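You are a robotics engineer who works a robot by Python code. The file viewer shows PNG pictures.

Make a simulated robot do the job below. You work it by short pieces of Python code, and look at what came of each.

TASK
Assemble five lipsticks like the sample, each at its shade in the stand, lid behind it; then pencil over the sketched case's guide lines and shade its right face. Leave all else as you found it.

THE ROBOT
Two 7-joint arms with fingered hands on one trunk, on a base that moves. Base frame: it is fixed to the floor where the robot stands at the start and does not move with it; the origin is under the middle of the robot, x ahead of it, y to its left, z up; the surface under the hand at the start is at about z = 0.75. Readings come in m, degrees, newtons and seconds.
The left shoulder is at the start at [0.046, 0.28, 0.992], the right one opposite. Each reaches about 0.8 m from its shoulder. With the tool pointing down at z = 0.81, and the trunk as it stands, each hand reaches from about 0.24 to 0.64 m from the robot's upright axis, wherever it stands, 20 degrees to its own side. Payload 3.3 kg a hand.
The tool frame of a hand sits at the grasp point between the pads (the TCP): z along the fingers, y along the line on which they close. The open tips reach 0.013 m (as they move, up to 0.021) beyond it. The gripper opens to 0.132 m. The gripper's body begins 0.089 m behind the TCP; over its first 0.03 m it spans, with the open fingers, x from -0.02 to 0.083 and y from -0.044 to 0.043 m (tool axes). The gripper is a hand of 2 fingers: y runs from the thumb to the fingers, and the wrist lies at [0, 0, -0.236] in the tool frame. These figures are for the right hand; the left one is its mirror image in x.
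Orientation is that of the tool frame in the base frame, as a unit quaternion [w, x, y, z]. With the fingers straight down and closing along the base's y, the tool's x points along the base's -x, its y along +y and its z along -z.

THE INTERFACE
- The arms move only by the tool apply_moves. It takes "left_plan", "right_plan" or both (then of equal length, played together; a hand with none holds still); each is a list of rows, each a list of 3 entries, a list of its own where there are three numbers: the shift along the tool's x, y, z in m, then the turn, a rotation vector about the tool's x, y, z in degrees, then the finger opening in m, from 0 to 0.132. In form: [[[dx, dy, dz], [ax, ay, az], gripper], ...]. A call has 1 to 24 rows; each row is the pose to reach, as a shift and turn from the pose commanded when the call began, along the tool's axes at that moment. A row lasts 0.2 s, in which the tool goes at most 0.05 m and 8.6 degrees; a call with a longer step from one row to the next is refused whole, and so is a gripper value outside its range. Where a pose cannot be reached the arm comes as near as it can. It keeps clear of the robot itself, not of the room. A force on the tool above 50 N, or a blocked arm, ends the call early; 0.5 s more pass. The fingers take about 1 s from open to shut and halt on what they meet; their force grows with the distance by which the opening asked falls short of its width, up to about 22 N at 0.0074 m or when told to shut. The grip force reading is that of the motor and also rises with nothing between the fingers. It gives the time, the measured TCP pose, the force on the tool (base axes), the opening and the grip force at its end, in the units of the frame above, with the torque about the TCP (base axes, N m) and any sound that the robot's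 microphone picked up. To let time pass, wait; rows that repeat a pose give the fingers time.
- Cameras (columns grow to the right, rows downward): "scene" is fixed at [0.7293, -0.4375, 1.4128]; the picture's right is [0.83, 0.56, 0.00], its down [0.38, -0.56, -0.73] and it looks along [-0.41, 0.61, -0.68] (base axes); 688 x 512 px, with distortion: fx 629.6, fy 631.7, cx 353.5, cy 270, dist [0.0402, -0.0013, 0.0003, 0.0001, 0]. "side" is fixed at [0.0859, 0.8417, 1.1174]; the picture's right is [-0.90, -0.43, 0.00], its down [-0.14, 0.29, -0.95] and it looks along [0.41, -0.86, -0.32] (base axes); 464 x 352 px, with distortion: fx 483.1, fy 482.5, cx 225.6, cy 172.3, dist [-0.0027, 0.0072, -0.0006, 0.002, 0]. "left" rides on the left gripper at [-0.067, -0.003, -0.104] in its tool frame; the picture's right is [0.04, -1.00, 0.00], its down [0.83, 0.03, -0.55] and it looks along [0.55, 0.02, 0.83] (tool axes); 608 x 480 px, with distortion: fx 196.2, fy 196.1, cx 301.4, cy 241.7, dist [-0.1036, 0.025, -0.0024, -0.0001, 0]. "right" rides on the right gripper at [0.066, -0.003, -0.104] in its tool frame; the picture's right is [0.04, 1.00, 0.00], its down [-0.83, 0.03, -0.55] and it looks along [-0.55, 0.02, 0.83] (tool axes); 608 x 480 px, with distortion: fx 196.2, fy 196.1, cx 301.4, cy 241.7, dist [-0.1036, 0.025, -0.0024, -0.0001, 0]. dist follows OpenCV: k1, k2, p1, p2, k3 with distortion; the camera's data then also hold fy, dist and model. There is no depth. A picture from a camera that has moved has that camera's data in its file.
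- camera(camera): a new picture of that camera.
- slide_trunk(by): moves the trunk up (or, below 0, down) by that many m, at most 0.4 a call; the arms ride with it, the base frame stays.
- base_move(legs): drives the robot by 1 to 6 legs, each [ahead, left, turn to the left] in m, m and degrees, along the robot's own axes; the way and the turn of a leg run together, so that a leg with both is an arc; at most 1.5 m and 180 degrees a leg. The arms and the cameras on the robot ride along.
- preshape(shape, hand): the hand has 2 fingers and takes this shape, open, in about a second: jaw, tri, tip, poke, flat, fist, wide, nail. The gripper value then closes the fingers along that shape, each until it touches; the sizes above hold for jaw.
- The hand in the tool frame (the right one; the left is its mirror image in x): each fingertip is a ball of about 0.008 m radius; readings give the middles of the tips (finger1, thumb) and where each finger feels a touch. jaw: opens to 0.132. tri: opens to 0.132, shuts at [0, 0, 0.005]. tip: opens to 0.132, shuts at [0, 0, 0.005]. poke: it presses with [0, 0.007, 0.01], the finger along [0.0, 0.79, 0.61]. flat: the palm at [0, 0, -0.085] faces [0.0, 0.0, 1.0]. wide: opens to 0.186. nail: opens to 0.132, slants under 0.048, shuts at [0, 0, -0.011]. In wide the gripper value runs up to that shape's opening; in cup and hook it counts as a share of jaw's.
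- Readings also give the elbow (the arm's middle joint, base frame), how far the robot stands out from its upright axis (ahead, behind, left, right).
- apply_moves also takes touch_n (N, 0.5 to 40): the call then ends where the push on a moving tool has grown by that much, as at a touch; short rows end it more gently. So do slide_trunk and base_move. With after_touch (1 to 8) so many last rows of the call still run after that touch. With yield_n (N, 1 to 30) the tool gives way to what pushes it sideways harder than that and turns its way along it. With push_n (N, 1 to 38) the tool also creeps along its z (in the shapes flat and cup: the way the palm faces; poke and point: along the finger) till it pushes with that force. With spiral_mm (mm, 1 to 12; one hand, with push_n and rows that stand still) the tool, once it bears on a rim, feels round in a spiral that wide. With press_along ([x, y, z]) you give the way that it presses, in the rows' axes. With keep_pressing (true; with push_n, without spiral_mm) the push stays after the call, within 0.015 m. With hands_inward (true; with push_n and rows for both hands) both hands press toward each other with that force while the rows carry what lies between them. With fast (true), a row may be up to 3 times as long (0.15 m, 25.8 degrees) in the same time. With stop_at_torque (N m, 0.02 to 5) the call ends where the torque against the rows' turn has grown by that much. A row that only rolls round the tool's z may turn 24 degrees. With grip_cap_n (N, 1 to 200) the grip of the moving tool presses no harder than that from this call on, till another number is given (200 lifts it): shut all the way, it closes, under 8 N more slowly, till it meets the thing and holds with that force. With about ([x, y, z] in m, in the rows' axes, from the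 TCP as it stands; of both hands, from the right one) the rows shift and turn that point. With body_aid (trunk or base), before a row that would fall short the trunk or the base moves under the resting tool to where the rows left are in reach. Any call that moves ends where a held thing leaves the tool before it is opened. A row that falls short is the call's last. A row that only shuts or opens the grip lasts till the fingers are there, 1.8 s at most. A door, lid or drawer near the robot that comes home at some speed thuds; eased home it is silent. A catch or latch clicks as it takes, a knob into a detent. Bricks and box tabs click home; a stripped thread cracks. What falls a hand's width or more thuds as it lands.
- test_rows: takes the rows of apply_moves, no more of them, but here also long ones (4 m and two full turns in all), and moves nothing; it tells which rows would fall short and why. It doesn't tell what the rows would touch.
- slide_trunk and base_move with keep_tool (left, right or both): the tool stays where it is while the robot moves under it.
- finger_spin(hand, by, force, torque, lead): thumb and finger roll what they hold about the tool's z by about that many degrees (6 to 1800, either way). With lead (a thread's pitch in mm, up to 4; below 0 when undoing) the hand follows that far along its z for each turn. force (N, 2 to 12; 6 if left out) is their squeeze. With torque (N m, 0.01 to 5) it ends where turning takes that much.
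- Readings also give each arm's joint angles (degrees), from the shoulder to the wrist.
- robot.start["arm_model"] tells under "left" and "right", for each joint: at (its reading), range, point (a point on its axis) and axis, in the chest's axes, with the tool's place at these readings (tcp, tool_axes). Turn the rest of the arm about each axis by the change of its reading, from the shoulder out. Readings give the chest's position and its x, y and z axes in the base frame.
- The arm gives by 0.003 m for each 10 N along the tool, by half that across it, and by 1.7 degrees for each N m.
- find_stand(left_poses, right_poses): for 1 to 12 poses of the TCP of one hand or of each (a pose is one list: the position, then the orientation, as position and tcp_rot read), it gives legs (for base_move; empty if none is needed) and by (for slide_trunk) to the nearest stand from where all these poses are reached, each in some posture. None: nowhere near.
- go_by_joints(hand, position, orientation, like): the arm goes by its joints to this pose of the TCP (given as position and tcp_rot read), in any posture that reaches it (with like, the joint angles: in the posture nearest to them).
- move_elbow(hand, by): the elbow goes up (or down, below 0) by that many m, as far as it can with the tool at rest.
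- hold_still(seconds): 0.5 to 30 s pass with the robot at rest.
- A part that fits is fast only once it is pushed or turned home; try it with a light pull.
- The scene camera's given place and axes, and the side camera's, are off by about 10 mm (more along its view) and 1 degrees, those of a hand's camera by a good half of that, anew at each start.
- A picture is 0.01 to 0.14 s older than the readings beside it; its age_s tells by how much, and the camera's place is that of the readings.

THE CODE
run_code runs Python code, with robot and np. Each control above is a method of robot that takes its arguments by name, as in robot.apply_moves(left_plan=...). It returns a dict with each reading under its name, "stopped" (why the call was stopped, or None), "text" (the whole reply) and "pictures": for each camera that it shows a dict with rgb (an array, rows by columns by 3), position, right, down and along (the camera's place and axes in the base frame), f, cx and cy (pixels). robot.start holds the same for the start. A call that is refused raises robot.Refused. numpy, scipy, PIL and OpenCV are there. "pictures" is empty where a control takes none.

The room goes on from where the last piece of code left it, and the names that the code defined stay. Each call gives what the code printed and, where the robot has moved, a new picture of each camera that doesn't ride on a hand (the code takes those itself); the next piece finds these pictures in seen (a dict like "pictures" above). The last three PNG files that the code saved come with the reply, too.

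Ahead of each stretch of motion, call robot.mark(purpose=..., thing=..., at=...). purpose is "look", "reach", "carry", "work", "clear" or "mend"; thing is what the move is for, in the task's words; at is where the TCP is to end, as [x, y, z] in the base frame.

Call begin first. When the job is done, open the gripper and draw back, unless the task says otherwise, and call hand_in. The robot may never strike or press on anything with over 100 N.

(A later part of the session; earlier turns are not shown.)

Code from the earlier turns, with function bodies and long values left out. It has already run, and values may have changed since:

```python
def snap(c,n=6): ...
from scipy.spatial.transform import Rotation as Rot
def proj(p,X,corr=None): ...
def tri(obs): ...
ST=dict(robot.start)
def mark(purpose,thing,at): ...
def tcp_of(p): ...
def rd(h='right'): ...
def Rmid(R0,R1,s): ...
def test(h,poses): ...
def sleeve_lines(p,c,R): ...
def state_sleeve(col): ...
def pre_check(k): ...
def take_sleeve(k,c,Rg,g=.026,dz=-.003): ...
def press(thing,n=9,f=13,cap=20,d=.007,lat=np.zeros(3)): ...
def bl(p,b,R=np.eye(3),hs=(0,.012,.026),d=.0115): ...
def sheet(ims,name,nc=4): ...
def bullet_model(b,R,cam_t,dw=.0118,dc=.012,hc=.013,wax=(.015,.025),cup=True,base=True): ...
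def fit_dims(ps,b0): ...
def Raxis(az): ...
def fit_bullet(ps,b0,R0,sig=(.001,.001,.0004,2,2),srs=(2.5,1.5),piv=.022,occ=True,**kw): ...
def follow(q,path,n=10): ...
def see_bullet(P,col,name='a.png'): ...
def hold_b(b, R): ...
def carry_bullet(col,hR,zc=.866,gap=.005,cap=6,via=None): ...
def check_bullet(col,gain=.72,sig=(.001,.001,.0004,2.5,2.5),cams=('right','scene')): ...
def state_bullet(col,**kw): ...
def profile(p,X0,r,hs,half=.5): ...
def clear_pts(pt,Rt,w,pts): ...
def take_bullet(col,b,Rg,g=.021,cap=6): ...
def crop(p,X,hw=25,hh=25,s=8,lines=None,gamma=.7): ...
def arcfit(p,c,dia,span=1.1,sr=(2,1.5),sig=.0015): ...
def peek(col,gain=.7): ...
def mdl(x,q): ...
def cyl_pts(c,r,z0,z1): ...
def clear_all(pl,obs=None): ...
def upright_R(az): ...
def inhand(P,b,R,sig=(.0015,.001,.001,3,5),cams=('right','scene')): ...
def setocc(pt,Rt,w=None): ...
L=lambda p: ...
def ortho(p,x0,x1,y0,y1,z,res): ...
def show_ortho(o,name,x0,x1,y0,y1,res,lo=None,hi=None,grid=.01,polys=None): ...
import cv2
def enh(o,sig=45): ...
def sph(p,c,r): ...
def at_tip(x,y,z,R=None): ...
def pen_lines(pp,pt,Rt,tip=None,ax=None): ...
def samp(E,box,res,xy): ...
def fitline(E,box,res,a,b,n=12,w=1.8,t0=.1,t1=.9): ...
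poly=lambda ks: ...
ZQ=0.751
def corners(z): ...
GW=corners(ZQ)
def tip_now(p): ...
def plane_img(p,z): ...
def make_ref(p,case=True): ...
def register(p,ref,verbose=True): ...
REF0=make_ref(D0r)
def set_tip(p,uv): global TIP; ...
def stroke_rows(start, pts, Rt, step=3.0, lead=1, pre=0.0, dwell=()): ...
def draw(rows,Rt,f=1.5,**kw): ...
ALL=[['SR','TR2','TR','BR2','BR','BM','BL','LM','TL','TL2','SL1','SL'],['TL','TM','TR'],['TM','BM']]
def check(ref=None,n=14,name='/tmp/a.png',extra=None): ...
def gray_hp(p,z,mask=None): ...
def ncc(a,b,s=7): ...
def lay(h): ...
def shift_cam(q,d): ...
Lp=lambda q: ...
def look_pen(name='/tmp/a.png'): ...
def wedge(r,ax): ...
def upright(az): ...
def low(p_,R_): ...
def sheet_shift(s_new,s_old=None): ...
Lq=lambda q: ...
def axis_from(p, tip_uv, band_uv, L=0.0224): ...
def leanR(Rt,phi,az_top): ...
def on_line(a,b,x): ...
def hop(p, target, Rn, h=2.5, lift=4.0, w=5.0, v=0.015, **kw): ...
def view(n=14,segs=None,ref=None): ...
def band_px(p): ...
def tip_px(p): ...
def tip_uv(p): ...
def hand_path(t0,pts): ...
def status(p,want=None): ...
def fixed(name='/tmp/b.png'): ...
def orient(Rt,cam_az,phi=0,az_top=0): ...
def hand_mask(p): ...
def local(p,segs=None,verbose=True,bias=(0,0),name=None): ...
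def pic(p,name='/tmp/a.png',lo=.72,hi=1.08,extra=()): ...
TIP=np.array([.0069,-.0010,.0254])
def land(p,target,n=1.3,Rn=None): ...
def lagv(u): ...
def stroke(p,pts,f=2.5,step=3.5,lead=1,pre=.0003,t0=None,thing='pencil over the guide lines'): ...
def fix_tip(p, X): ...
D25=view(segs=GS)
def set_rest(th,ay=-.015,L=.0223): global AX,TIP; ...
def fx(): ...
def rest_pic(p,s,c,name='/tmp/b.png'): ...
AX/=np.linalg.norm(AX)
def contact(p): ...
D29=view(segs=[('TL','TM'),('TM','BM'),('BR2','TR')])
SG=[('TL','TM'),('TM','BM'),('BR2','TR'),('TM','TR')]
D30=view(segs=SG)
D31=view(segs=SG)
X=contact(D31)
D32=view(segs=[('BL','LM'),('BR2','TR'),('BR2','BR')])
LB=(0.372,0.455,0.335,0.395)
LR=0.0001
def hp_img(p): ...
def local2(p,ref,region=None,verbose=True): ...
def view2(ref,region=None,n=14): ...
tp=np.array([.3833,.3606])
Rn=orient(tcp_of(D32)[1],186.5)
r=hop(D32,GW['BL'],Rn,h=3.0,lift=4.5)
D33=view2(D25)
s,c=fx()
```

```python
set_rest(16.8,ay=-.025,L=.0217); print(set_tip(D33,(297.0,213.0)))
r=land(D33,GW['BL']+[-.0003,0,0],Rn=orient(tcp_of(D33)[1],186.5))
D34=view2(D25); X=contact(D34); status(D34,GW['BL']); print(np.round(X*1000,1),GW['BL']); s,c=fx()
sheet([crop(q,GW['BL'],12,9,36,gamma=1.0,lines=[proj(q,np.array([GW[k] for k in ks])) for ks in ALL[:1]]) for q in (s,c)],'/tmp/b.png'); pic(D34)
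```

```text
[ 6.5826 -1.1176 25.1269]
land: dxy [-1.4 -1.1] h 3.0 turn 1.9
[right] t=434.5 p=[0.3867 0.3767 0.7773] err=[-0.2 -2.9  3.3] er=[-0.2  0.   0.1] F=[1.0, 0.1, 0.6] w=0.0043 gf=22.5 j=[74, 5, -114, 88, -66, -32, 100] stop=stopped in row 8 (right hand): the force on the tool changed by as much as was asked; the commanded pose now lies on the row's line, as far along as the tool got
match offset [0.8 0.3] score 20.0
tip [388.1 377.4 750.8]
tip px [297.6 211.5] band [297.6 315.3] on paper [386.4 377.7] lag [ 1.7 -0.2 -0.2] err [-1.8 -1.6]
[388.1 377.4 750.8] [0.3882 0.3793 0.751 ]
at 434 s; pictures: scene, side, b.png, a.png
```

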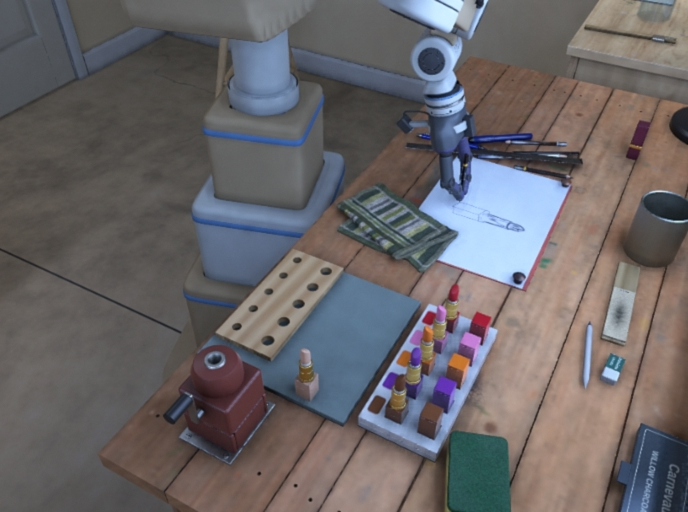

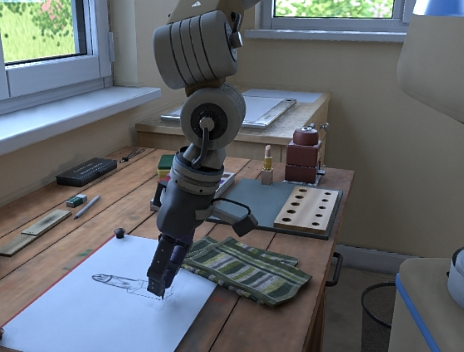

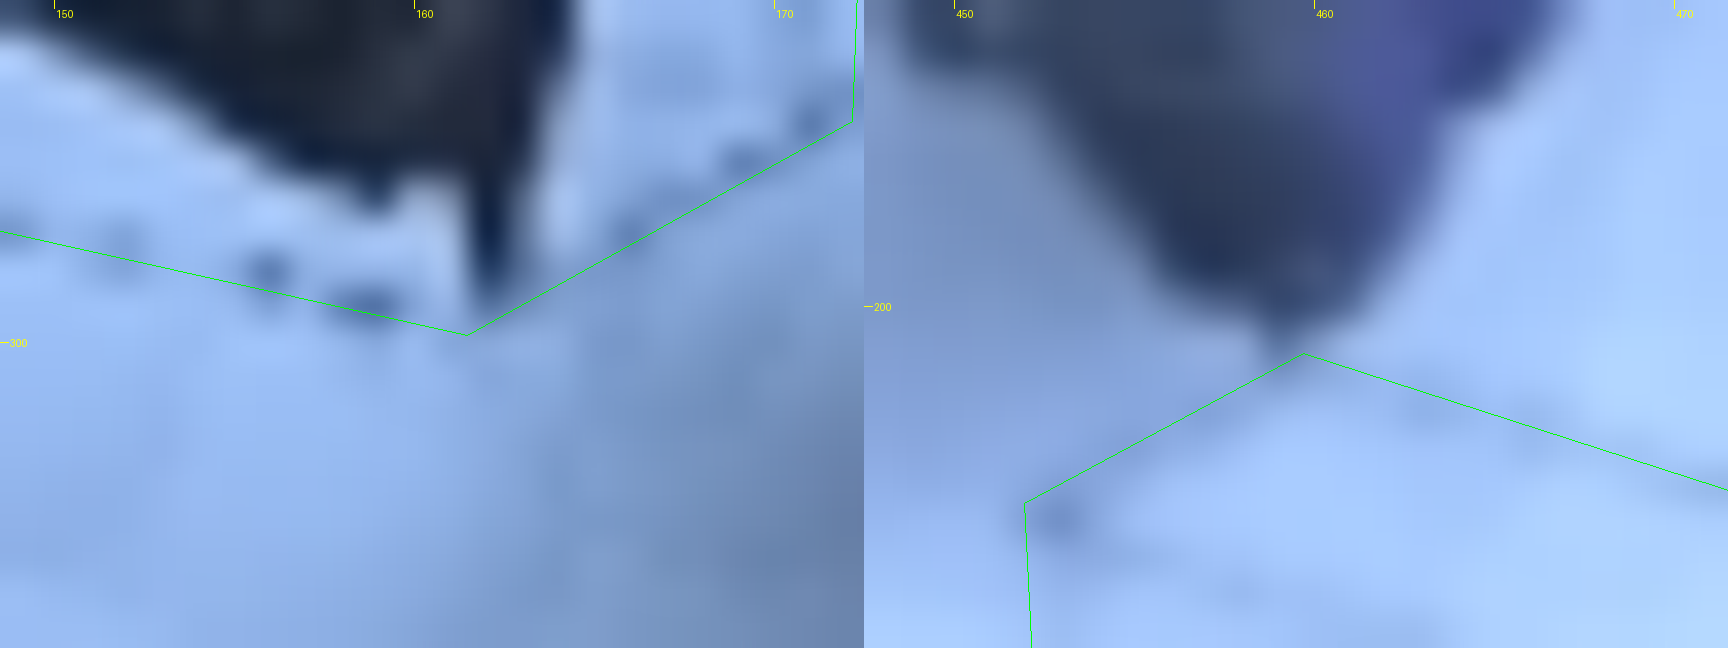

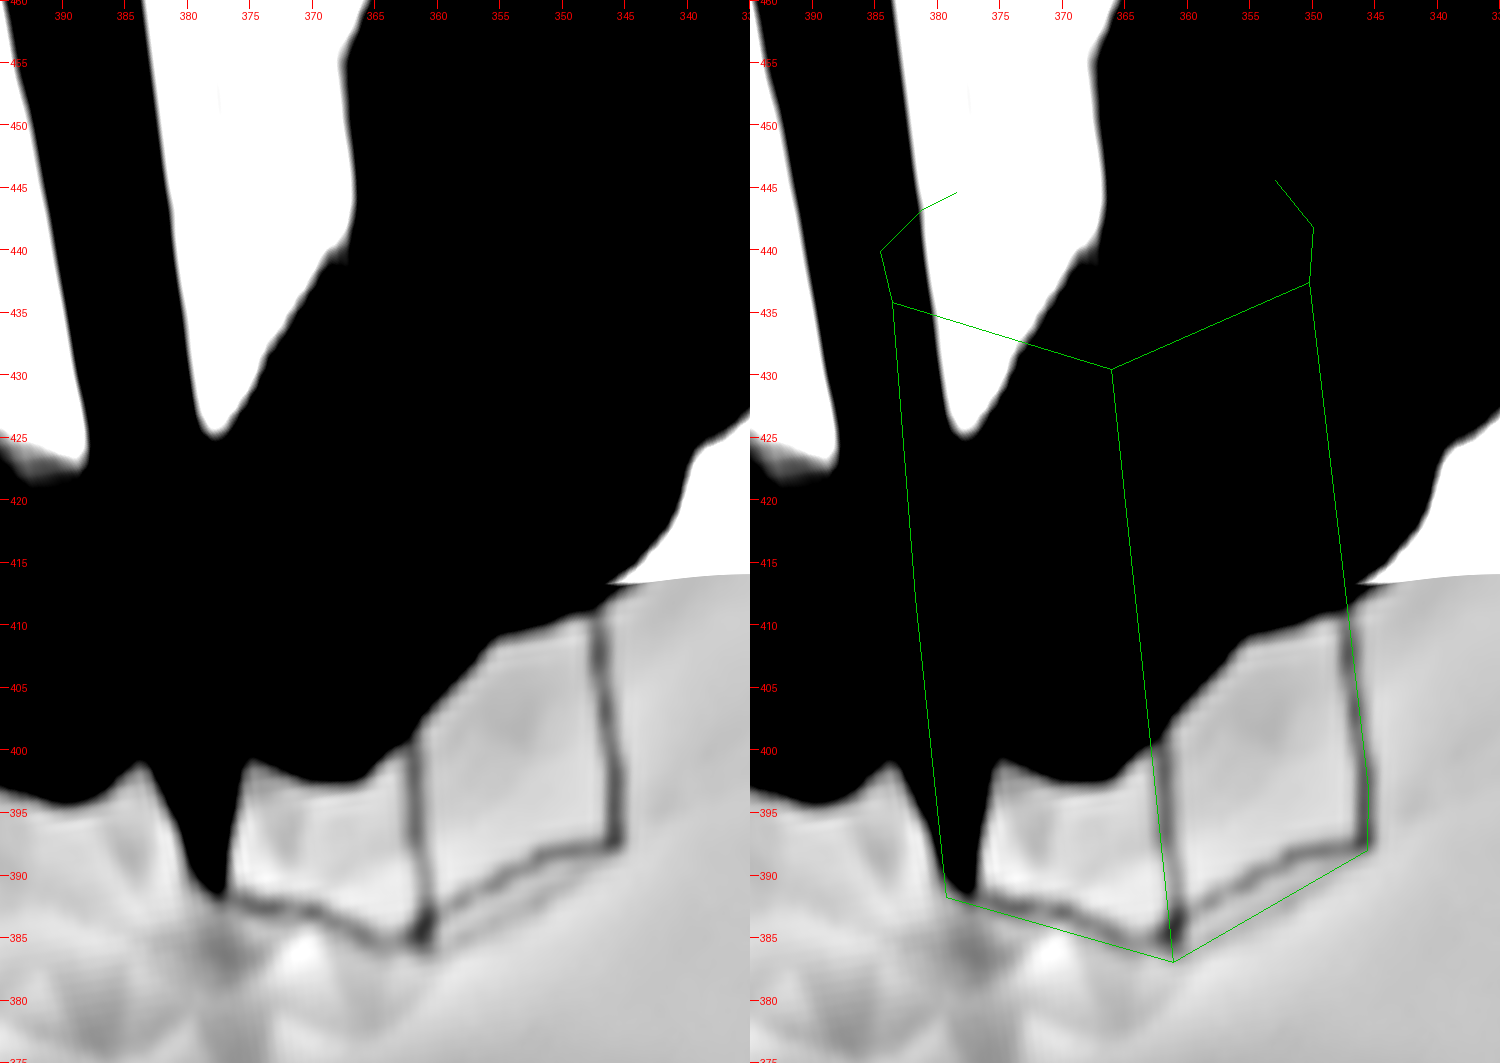

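```python
fix_tip(D34,[.3882,.3776,ZQ-.0002]); EL=[.0024,.0005]
r=stroke(D34,[GW['BM']],f=2.6,step=2.8,lead=2,t0=np.array([.3877,.3776]))
s,c=fx()
D35=snap('right',14); register(D35,REF0,False); local(D35,[('BR2','BR'),('BL','LM'),('BR','BM')],bias=(1,0)); status(D35,GW['BM']); pic(D35)
sheet([crop(q,GW['BM'],14,10,32,gamma=1.0,lines=[proj(q,np.array([GW[k] for k in ks])) for ks in ALL[:1]]) for q in (s,c)],'/tmp/b.png')
```

```text
[right] t=436.6 p=[0.3802 0.3598 0.7762] F=[-0.2, 1.2, 3.1] w=0.0043 gf=21.7 j=[73.8, 7.1, -114.0, 92.2, -66.9, -34.7, 102.7] stop=None
9 rows; touch [[0.0003, 0.0043, 0.0038], [0.0, -0.0033, 0.0041]] torque [0.01, 0.02, 0.0] mean None
[]
local offset [ 0.5 -0.2] n 13 score -0.06
tip px [298. 209.] band [296.7 313.5] on paper [378.1 361.7] lag [ 4.3 -0.1 -0.6] err [-4.9  0.5]
at 437 s; pictures: scene, side, a.png, b.png
```

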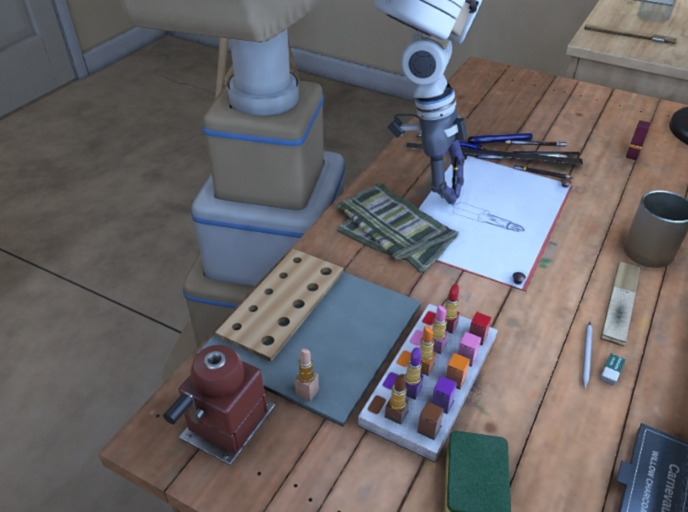

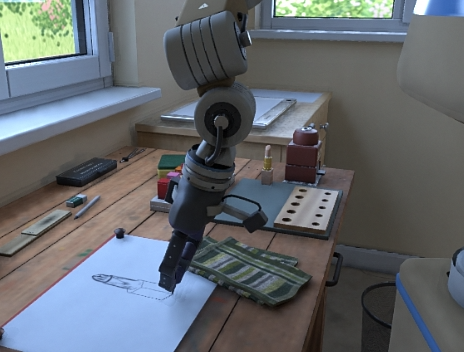

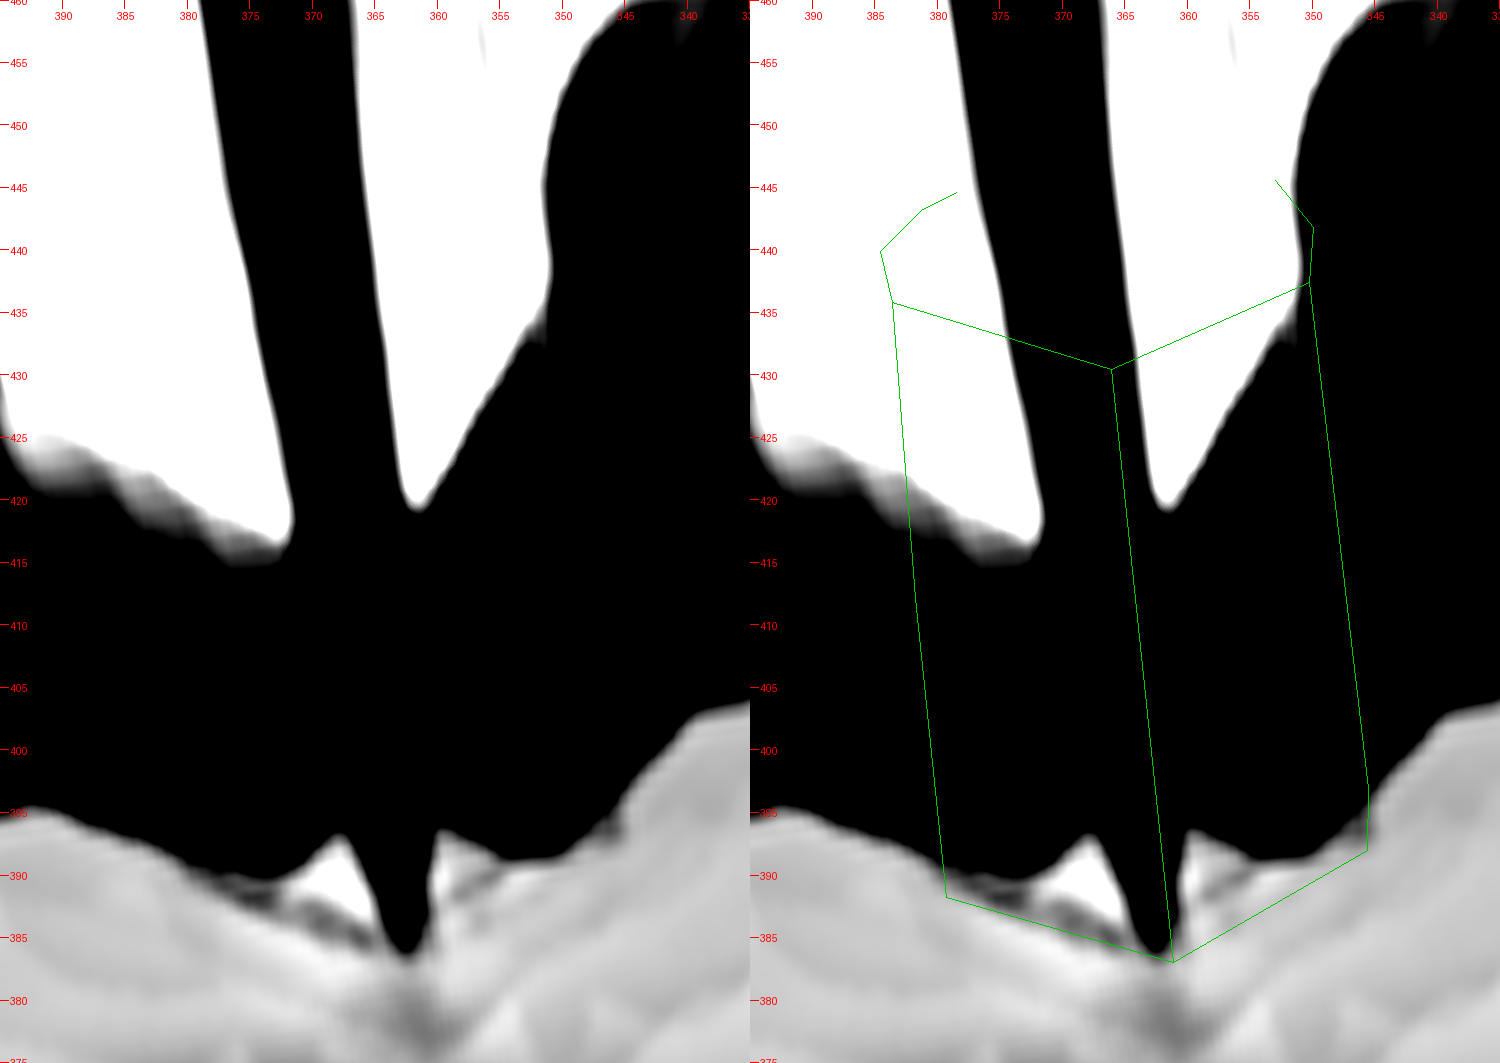

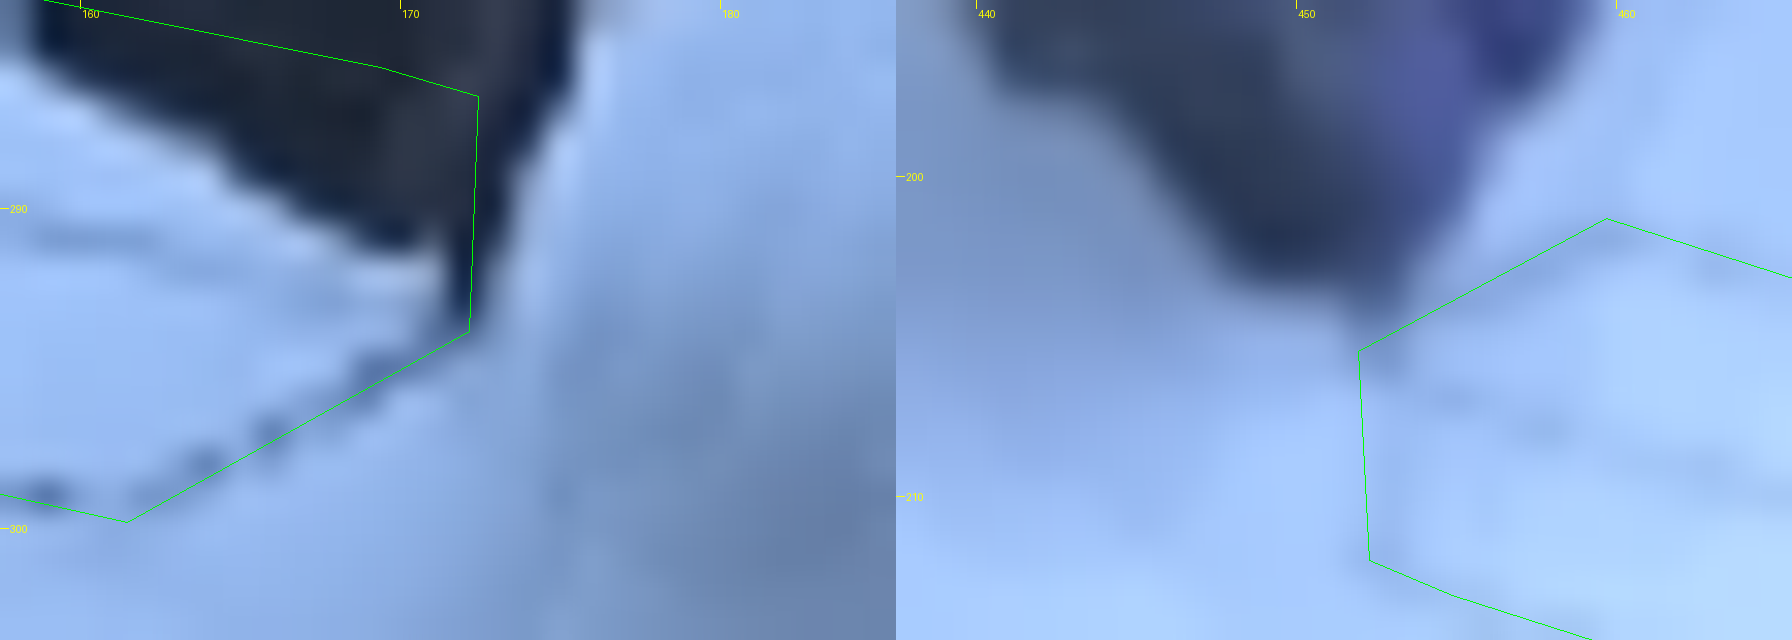

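```python
fix_tip(D35,[.3824,.3614,ZQ-.0004]); EL=[.0010,.0005]
r=stroke(D35,[GW['BR']+[-.0002,.0002,0]],f=2.6,step=2.8,lead=0,pre=0,t0=np.array([.3827,.3611]))
s,c=fx()
D36=snap('right',14); register(D36,REF0,False); local(D36,[('TM','BM'),('BL','LM'),('BM','BL')],bias=(1,0)); print(np.round(tip_now(D36)*1000,1),band_px(D36)); pic(D36)
sheet([crop(q,GW['BM']+[.004,-.004,0],14,10,32,gamma=1.0,lines=[proj(q,np.array([GW[k] for k in ks])) for ks in ALL[:1]]) for q in (s,c)],'/tmp/b.png')
```

```text
[right] t=438.6 p=[0.3895 0.3423 0.7764] F=[0.9, 0.7, 2.4] w=0.0043 gf=22.0 j=[74.3, 10.9, -114.3, 94.7, -65.6, -35.2, 100.8] stop=None
8 rows; touch [[-0.001, 0.0042, 0.0035], [-0.0006, -0.0035, 0.004]] torque [0.01, -0.03, 0.01] mean None
[]
local offset [ 0.9 -0.5] n 65 score -2.41
[390.8 344.6 750.5] [295.2974 317.2432]
at 439 s; pictures: scene, side, a.png, b.png
```

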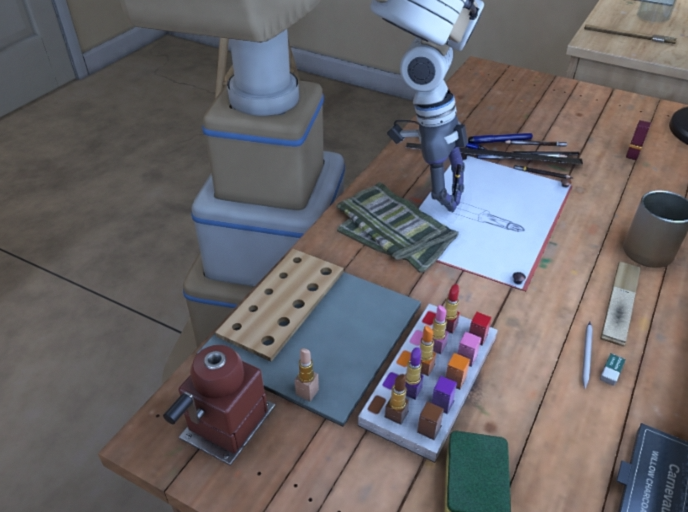

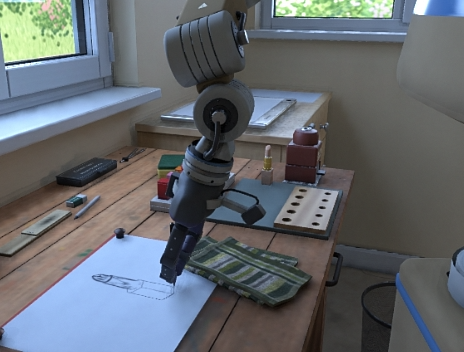

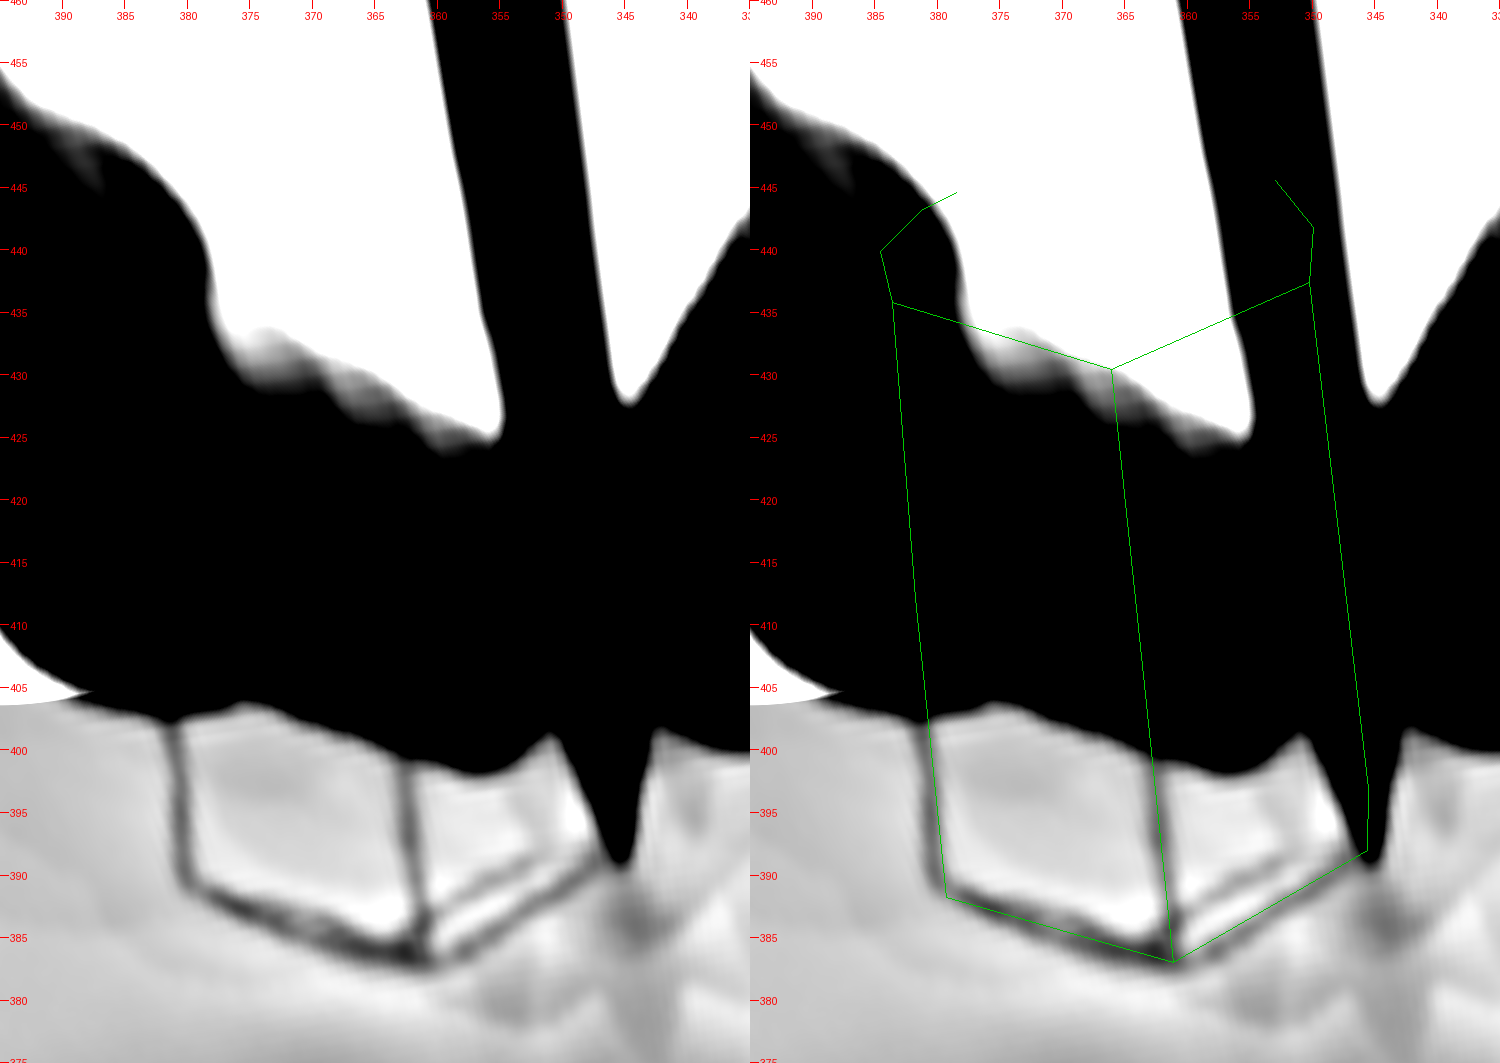

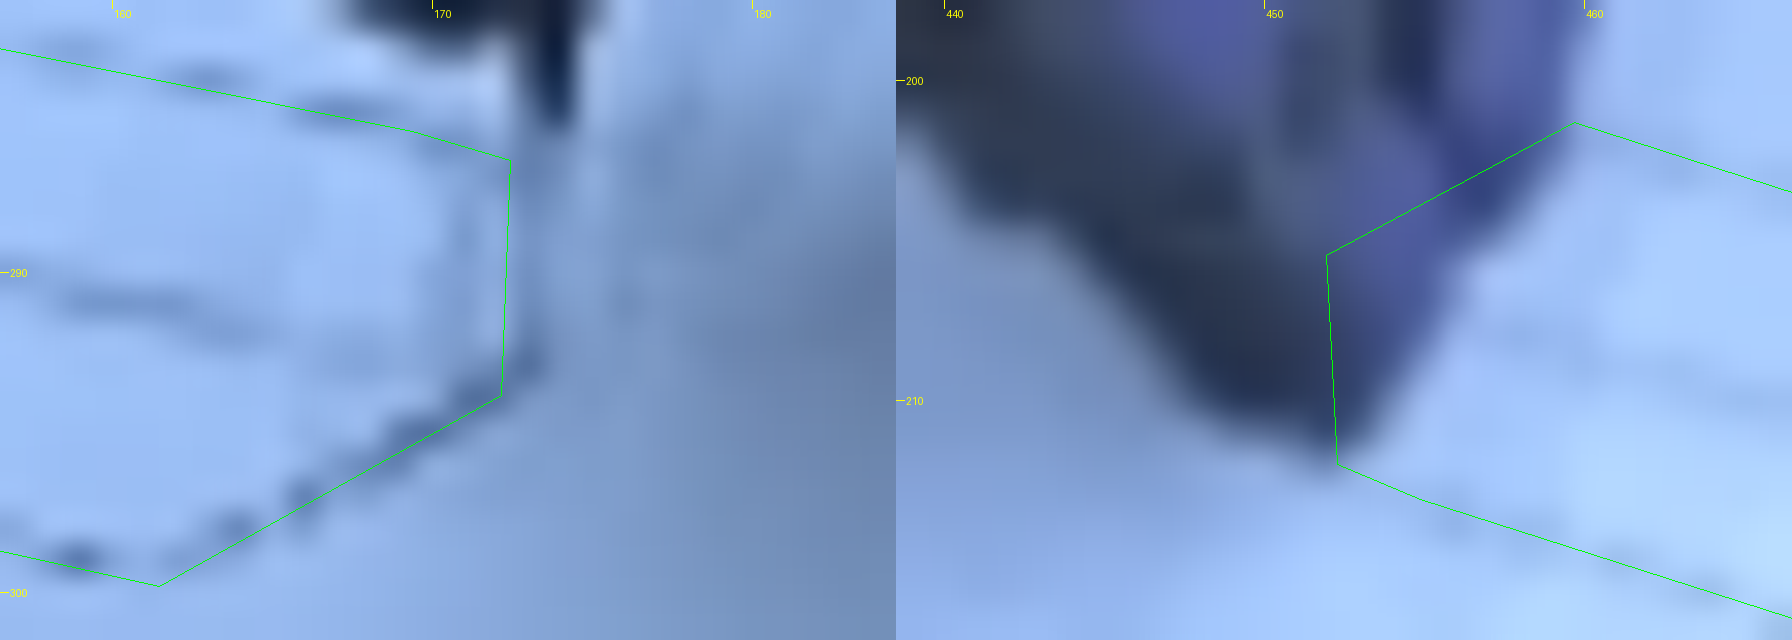

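```python
set_rest(19.0,ay=-.015,L=.0216)
fix_tip(D36,[.3913,.3445,ZQ-.0004])
FL0,FL1,FR0,FR1=GW['BM'][:2]+[0,-.0004],GW['TM'][:2]+[0,-.0002],np.array([.3918,.3451]),GW['TR'][:2]+[0,-.0001]
def face(u,v):  # u: 0 right edge .. 1 middle upright; v: 0 bottom .. 1 top
    return (FR0+(FR1-FR0)*v)*(1-u)+(FL0+(FL1-FL0)*v)*u
S0_=np.r_[face(.06,.02),ZQ]
Rn=orient(tcp_of(D36)[1],207.5)
print(test('right',[(np.r_[face(u,v),ZQ]-Rn@TIP,Rn) for u,v in [(0,0),(1,0),(1,1),(0,1)]]))
print([low(np.r_[face(u,v),ZQ]-Rn@TIP,Rn) for u,v in [(0,0),(1,1)]])
mark('work',"shade the case's right face",S0_-Rn@TIP)
r=hop(D36,S0_,Rn,h=3.2,lift=4.5); print('perp, along, y',wedge(r,AX))
D37=snap('right',14); register(D37,REF0,False); local(D37,[('TM','BM'),('BL','LM'),('BM','BL'),('BR','BM')],bias=(1,0)); status(D37); s,c=fx(); rest_pic(D37,s,c); pic(D37); print(np.round(tip_now(D37)*1000,1),S0_)
```

```text
every row is in reach
[11, 11]
[right] t=440.3 p=[0.3897 0.3441 0.7794] err=[-1.3 -2.1 -0.7] er=[ 0.3  0.  -0.5] F=[0.6, -0.1, 0.4] w=0.0043 gf=21.3 j=[76, 16, -119, 101, -55, -38, 77] stop=None
perp, along, y [(np.float64(0.0), np.float64(-0.3), np.float64(-4.6)), (np.float64(-0.0), np.float64(0.0), np.float64(4.8))]
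local offset [ 0.6 -1.5] n 70 score -2.48
tip px [297.5 213.7] band [299.3 316.6] on paper [394.9 348.9] lag [-3.3 -2.1  2.3] 
[391.6 346.8 753.3] [0.3922 0.3461 0.751 ]
at 440 s; pictures: scene, side, b.png, a.png
```

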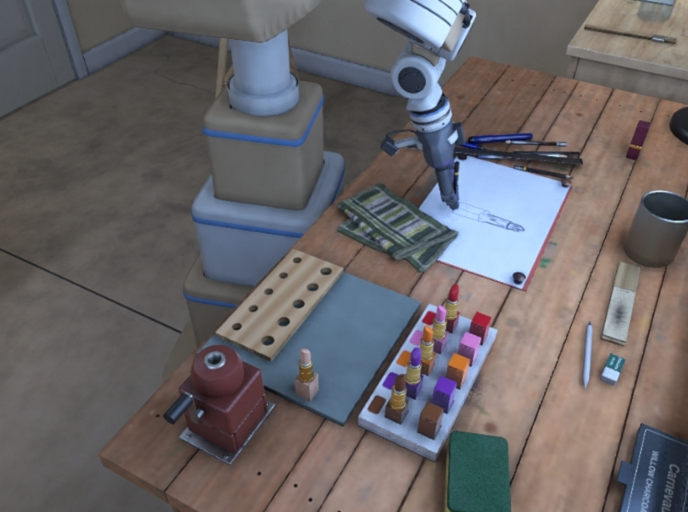

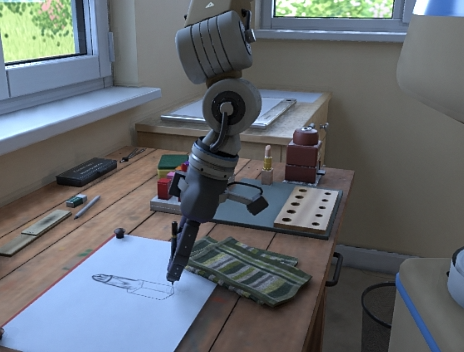

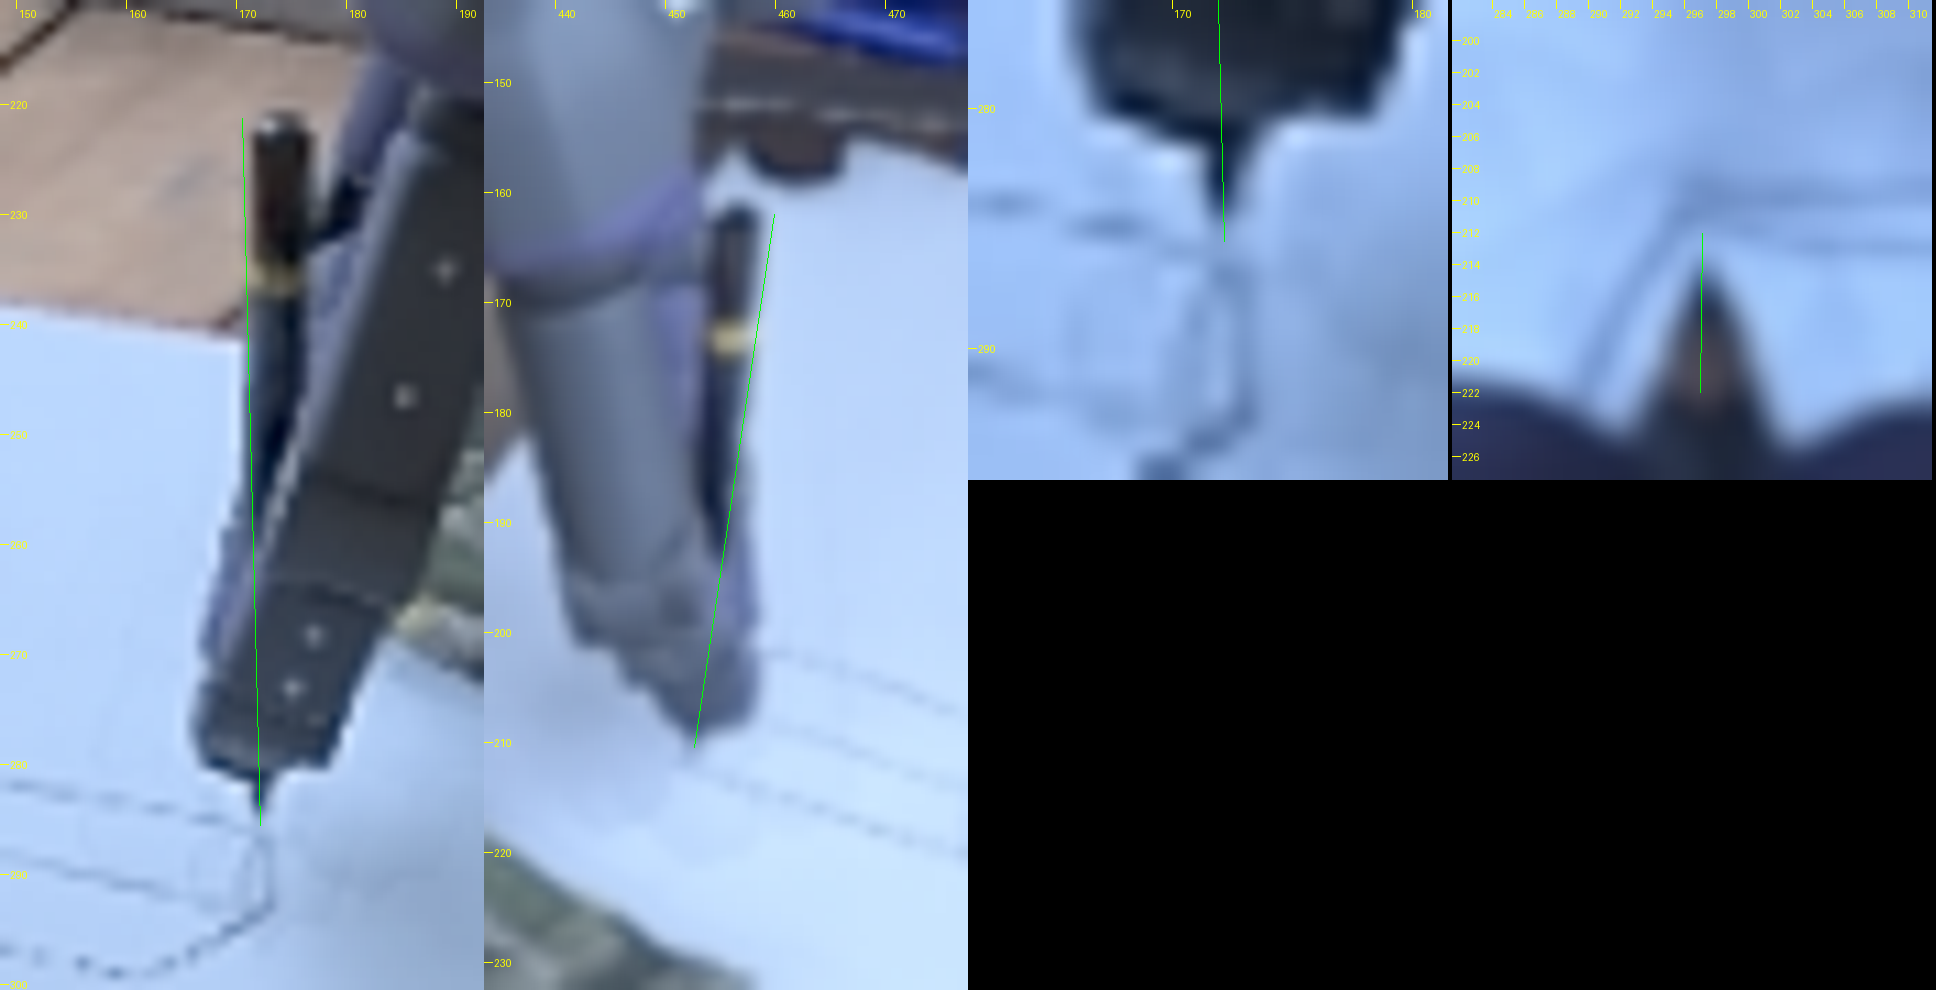

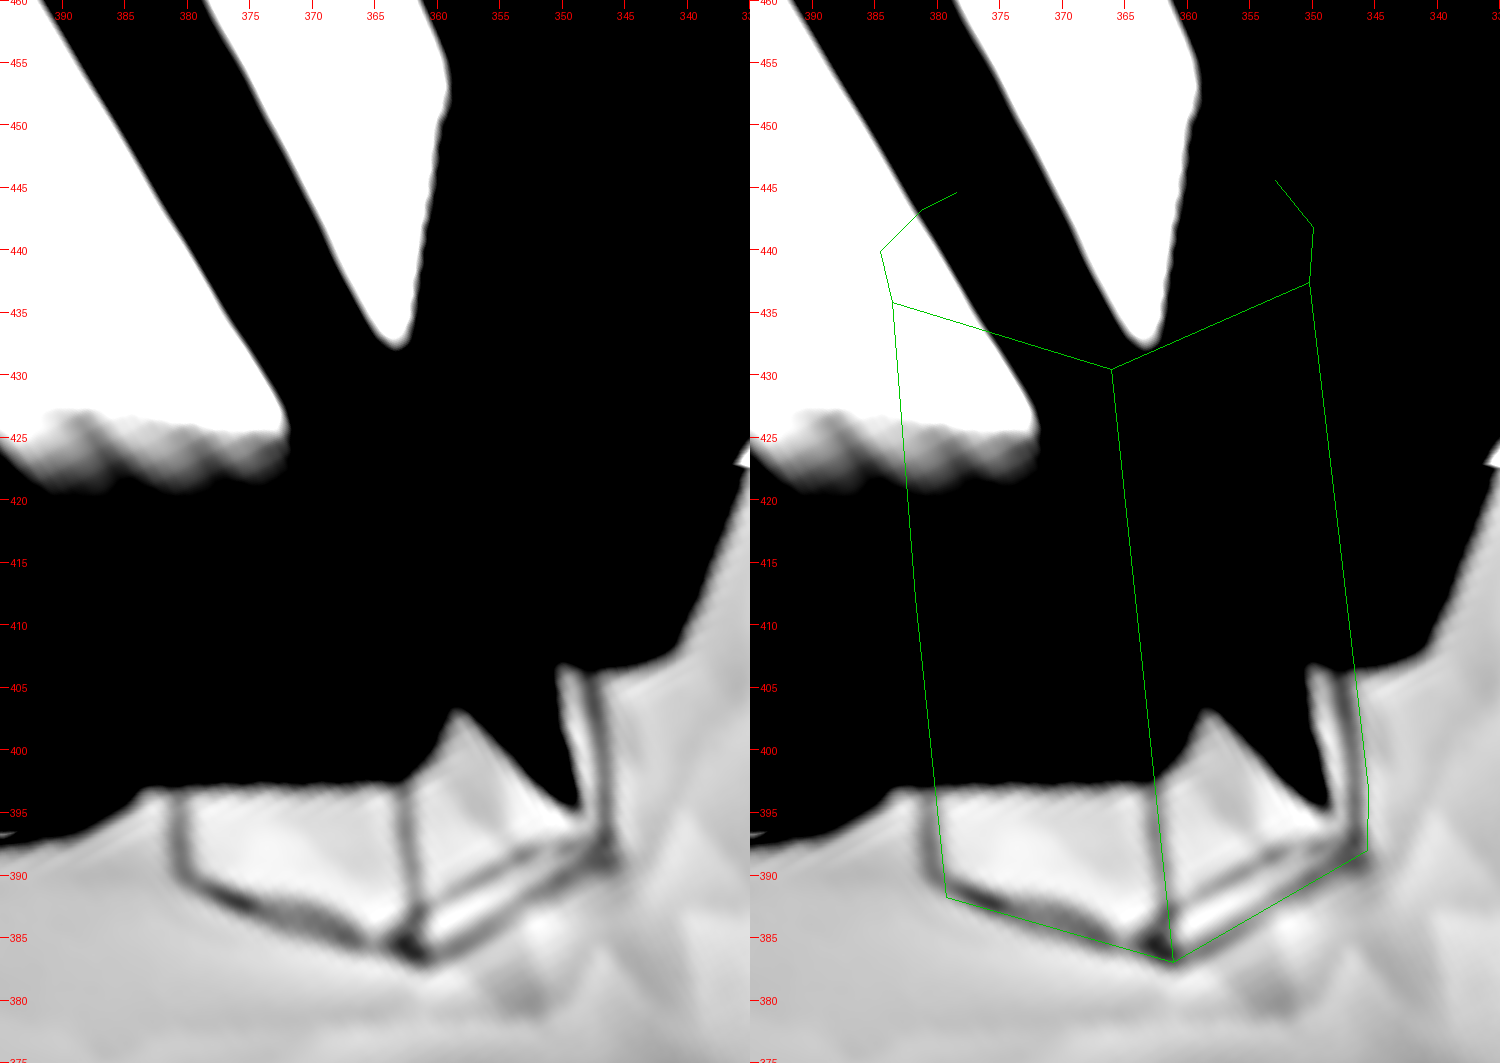

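```python
set_rest(15.7,ay=-.025,L=.0208); print(set_tip(D37,(297.3,213.3)))
local2(D37,D25,region=None); print(np.round(tip_now(D37)*1000,1))
pt,Rt=tcp_of(D37); X=tri([(D37,(297.3,213.3)),(s,(172.1,285.0)),(c,(452.6,210.8))]); print('tri',np.round(X*1000,1),np.round(Rt.T@(X-pt)*1000,1))
print(Rt.T@(X-tri([(D37,(298.5,316.6)),(s,(173.7,235.8)),(c,(455.7,173.2))]))/.0755)
```

```text
[ 6.5644 -0.8906 24.6653]
match offset [-0.1  1.2] score 13.0
[392.3 346.1 753.7]
tri [392.2 346.  753.6] [ 6.8 -1.  24.8]
[ 0.2755 -0.0269  0.9569]
at 440 s; pictures: none, as the robot has not moved
```

```python
r=land(D37,S0_,Rn=orient(tcp_of(D37)[1],207.5))
D38=view2(D37); X=contact(D38); print(np.round(X*1000,1),S0_,band_px(D38))
assert np.linalg.norm((X-S0_)[:2])<.002
DV=0.85/46.4
def shade_pts(v0,n,u0,u1,first=False):
    P_=[]; v=v0
    for k in range(n):
        a,b=(u0,u1) if k%2==0 else (u1,u0)
        if not(first and k==0): v+=DV
        P_+=[face(a+(b-a)*f_,v) for f_ in (.12,.56,1.0)]
    return P_,v
def shade(p,h0,P_,f=2.5,pre=0.0,Rn=None):
    pt,Rt=tcp_of(p); rows=[]
    for i,q in enumerate(P_):
        R_=Rt if Rn is None else Rmid(Rt,Rn,(i+1)/len(P_))
        d=np.r_[q-h0[:2],-pre]-(R_@TIP-Rt@TIP)
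        rows.append([[float(x) for x in Rt.T@d],[float(x) for x in np.degrees(Rot.from_matrix(Rt.T@R_).as_rotvec())],0.0])
    mark('work',"shade the case's right face",rd()[0]+np.r_[P_[-1]-h0[:2],0]); return draw(rows,Rt,f)
P_,VCUR=shade_pts(.02,8,.04,.96,first=True)
r=shade(D38,X,P_,pre=.0004)
LEFT=np.zeros(hp_img(D37)[0].shape,np.float32); 
xs=np.arange(LB[1],LB[0],-LR); ys=np.arange(LB[3],LB[2],-LR); XX,YY=np.meshgrid(xs,ys,indexing='ij'); LEFT[YY>.3645+(XX-.383)*.105]=1
D39=view2(D25,LEFT); status(D39); print('want',np.round(P_[-1]*1000,1)); pic(D39,lo=.45,hi=1.15,extra=[P_]); s,c=fx(); rest_pic(D39,s,c)
```

```text
land: dxy [-0.1  0.1] h 2.7 turn 3.5
[right] t=442.5 p=[0.3913 0.3454 0.7775] err=[-0.5 -0.8  4. ] er=[-0.1  0.1  0.1] F=[-0.4, -0.6, 0.9] w=0.0043 gf=22.4 j=[77, 16, -118, 98, -55, -32, 74] stop=stopped in row 9 (right hand): the force on the tool changed by as much as was asked; the commanded pose now lies on the row's line, as far along as the tool got
match offset [ 0.2 -0.3] score 20.3
tip [392.7 346.2 751.5]
[393.3 346.5 750.8] [0.3922 0.3461 0.751 ] [298.6817 318.713 ]
[right] t=447.7 p=[0.3959 0.346  0.7765] F=[0.2, 0.6, 1.4] w=0.0043 gf=22.3 j=[75.8, 17.1, -115.9, 97.1, -55.0, -32.5, 71.9] stop=None
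24 rows; touch [[0.0, 0.0039, 0.0036], [-0.0001, -0.0035, 0.0035]] torque [0.04, 0.0, 0.02] mean None
[]
match offset [-1.1 -3.5] score 9.0
tip [398.9 349.7 750.9]
tip px [297.  211.8] band [297.5 320.7] on paper [397.7 348.8] lag [ 1.2  0.9 -0.1] 
want [398.2 346.5]
at 448 s; pictures: scene, side, a.png, b.png
```

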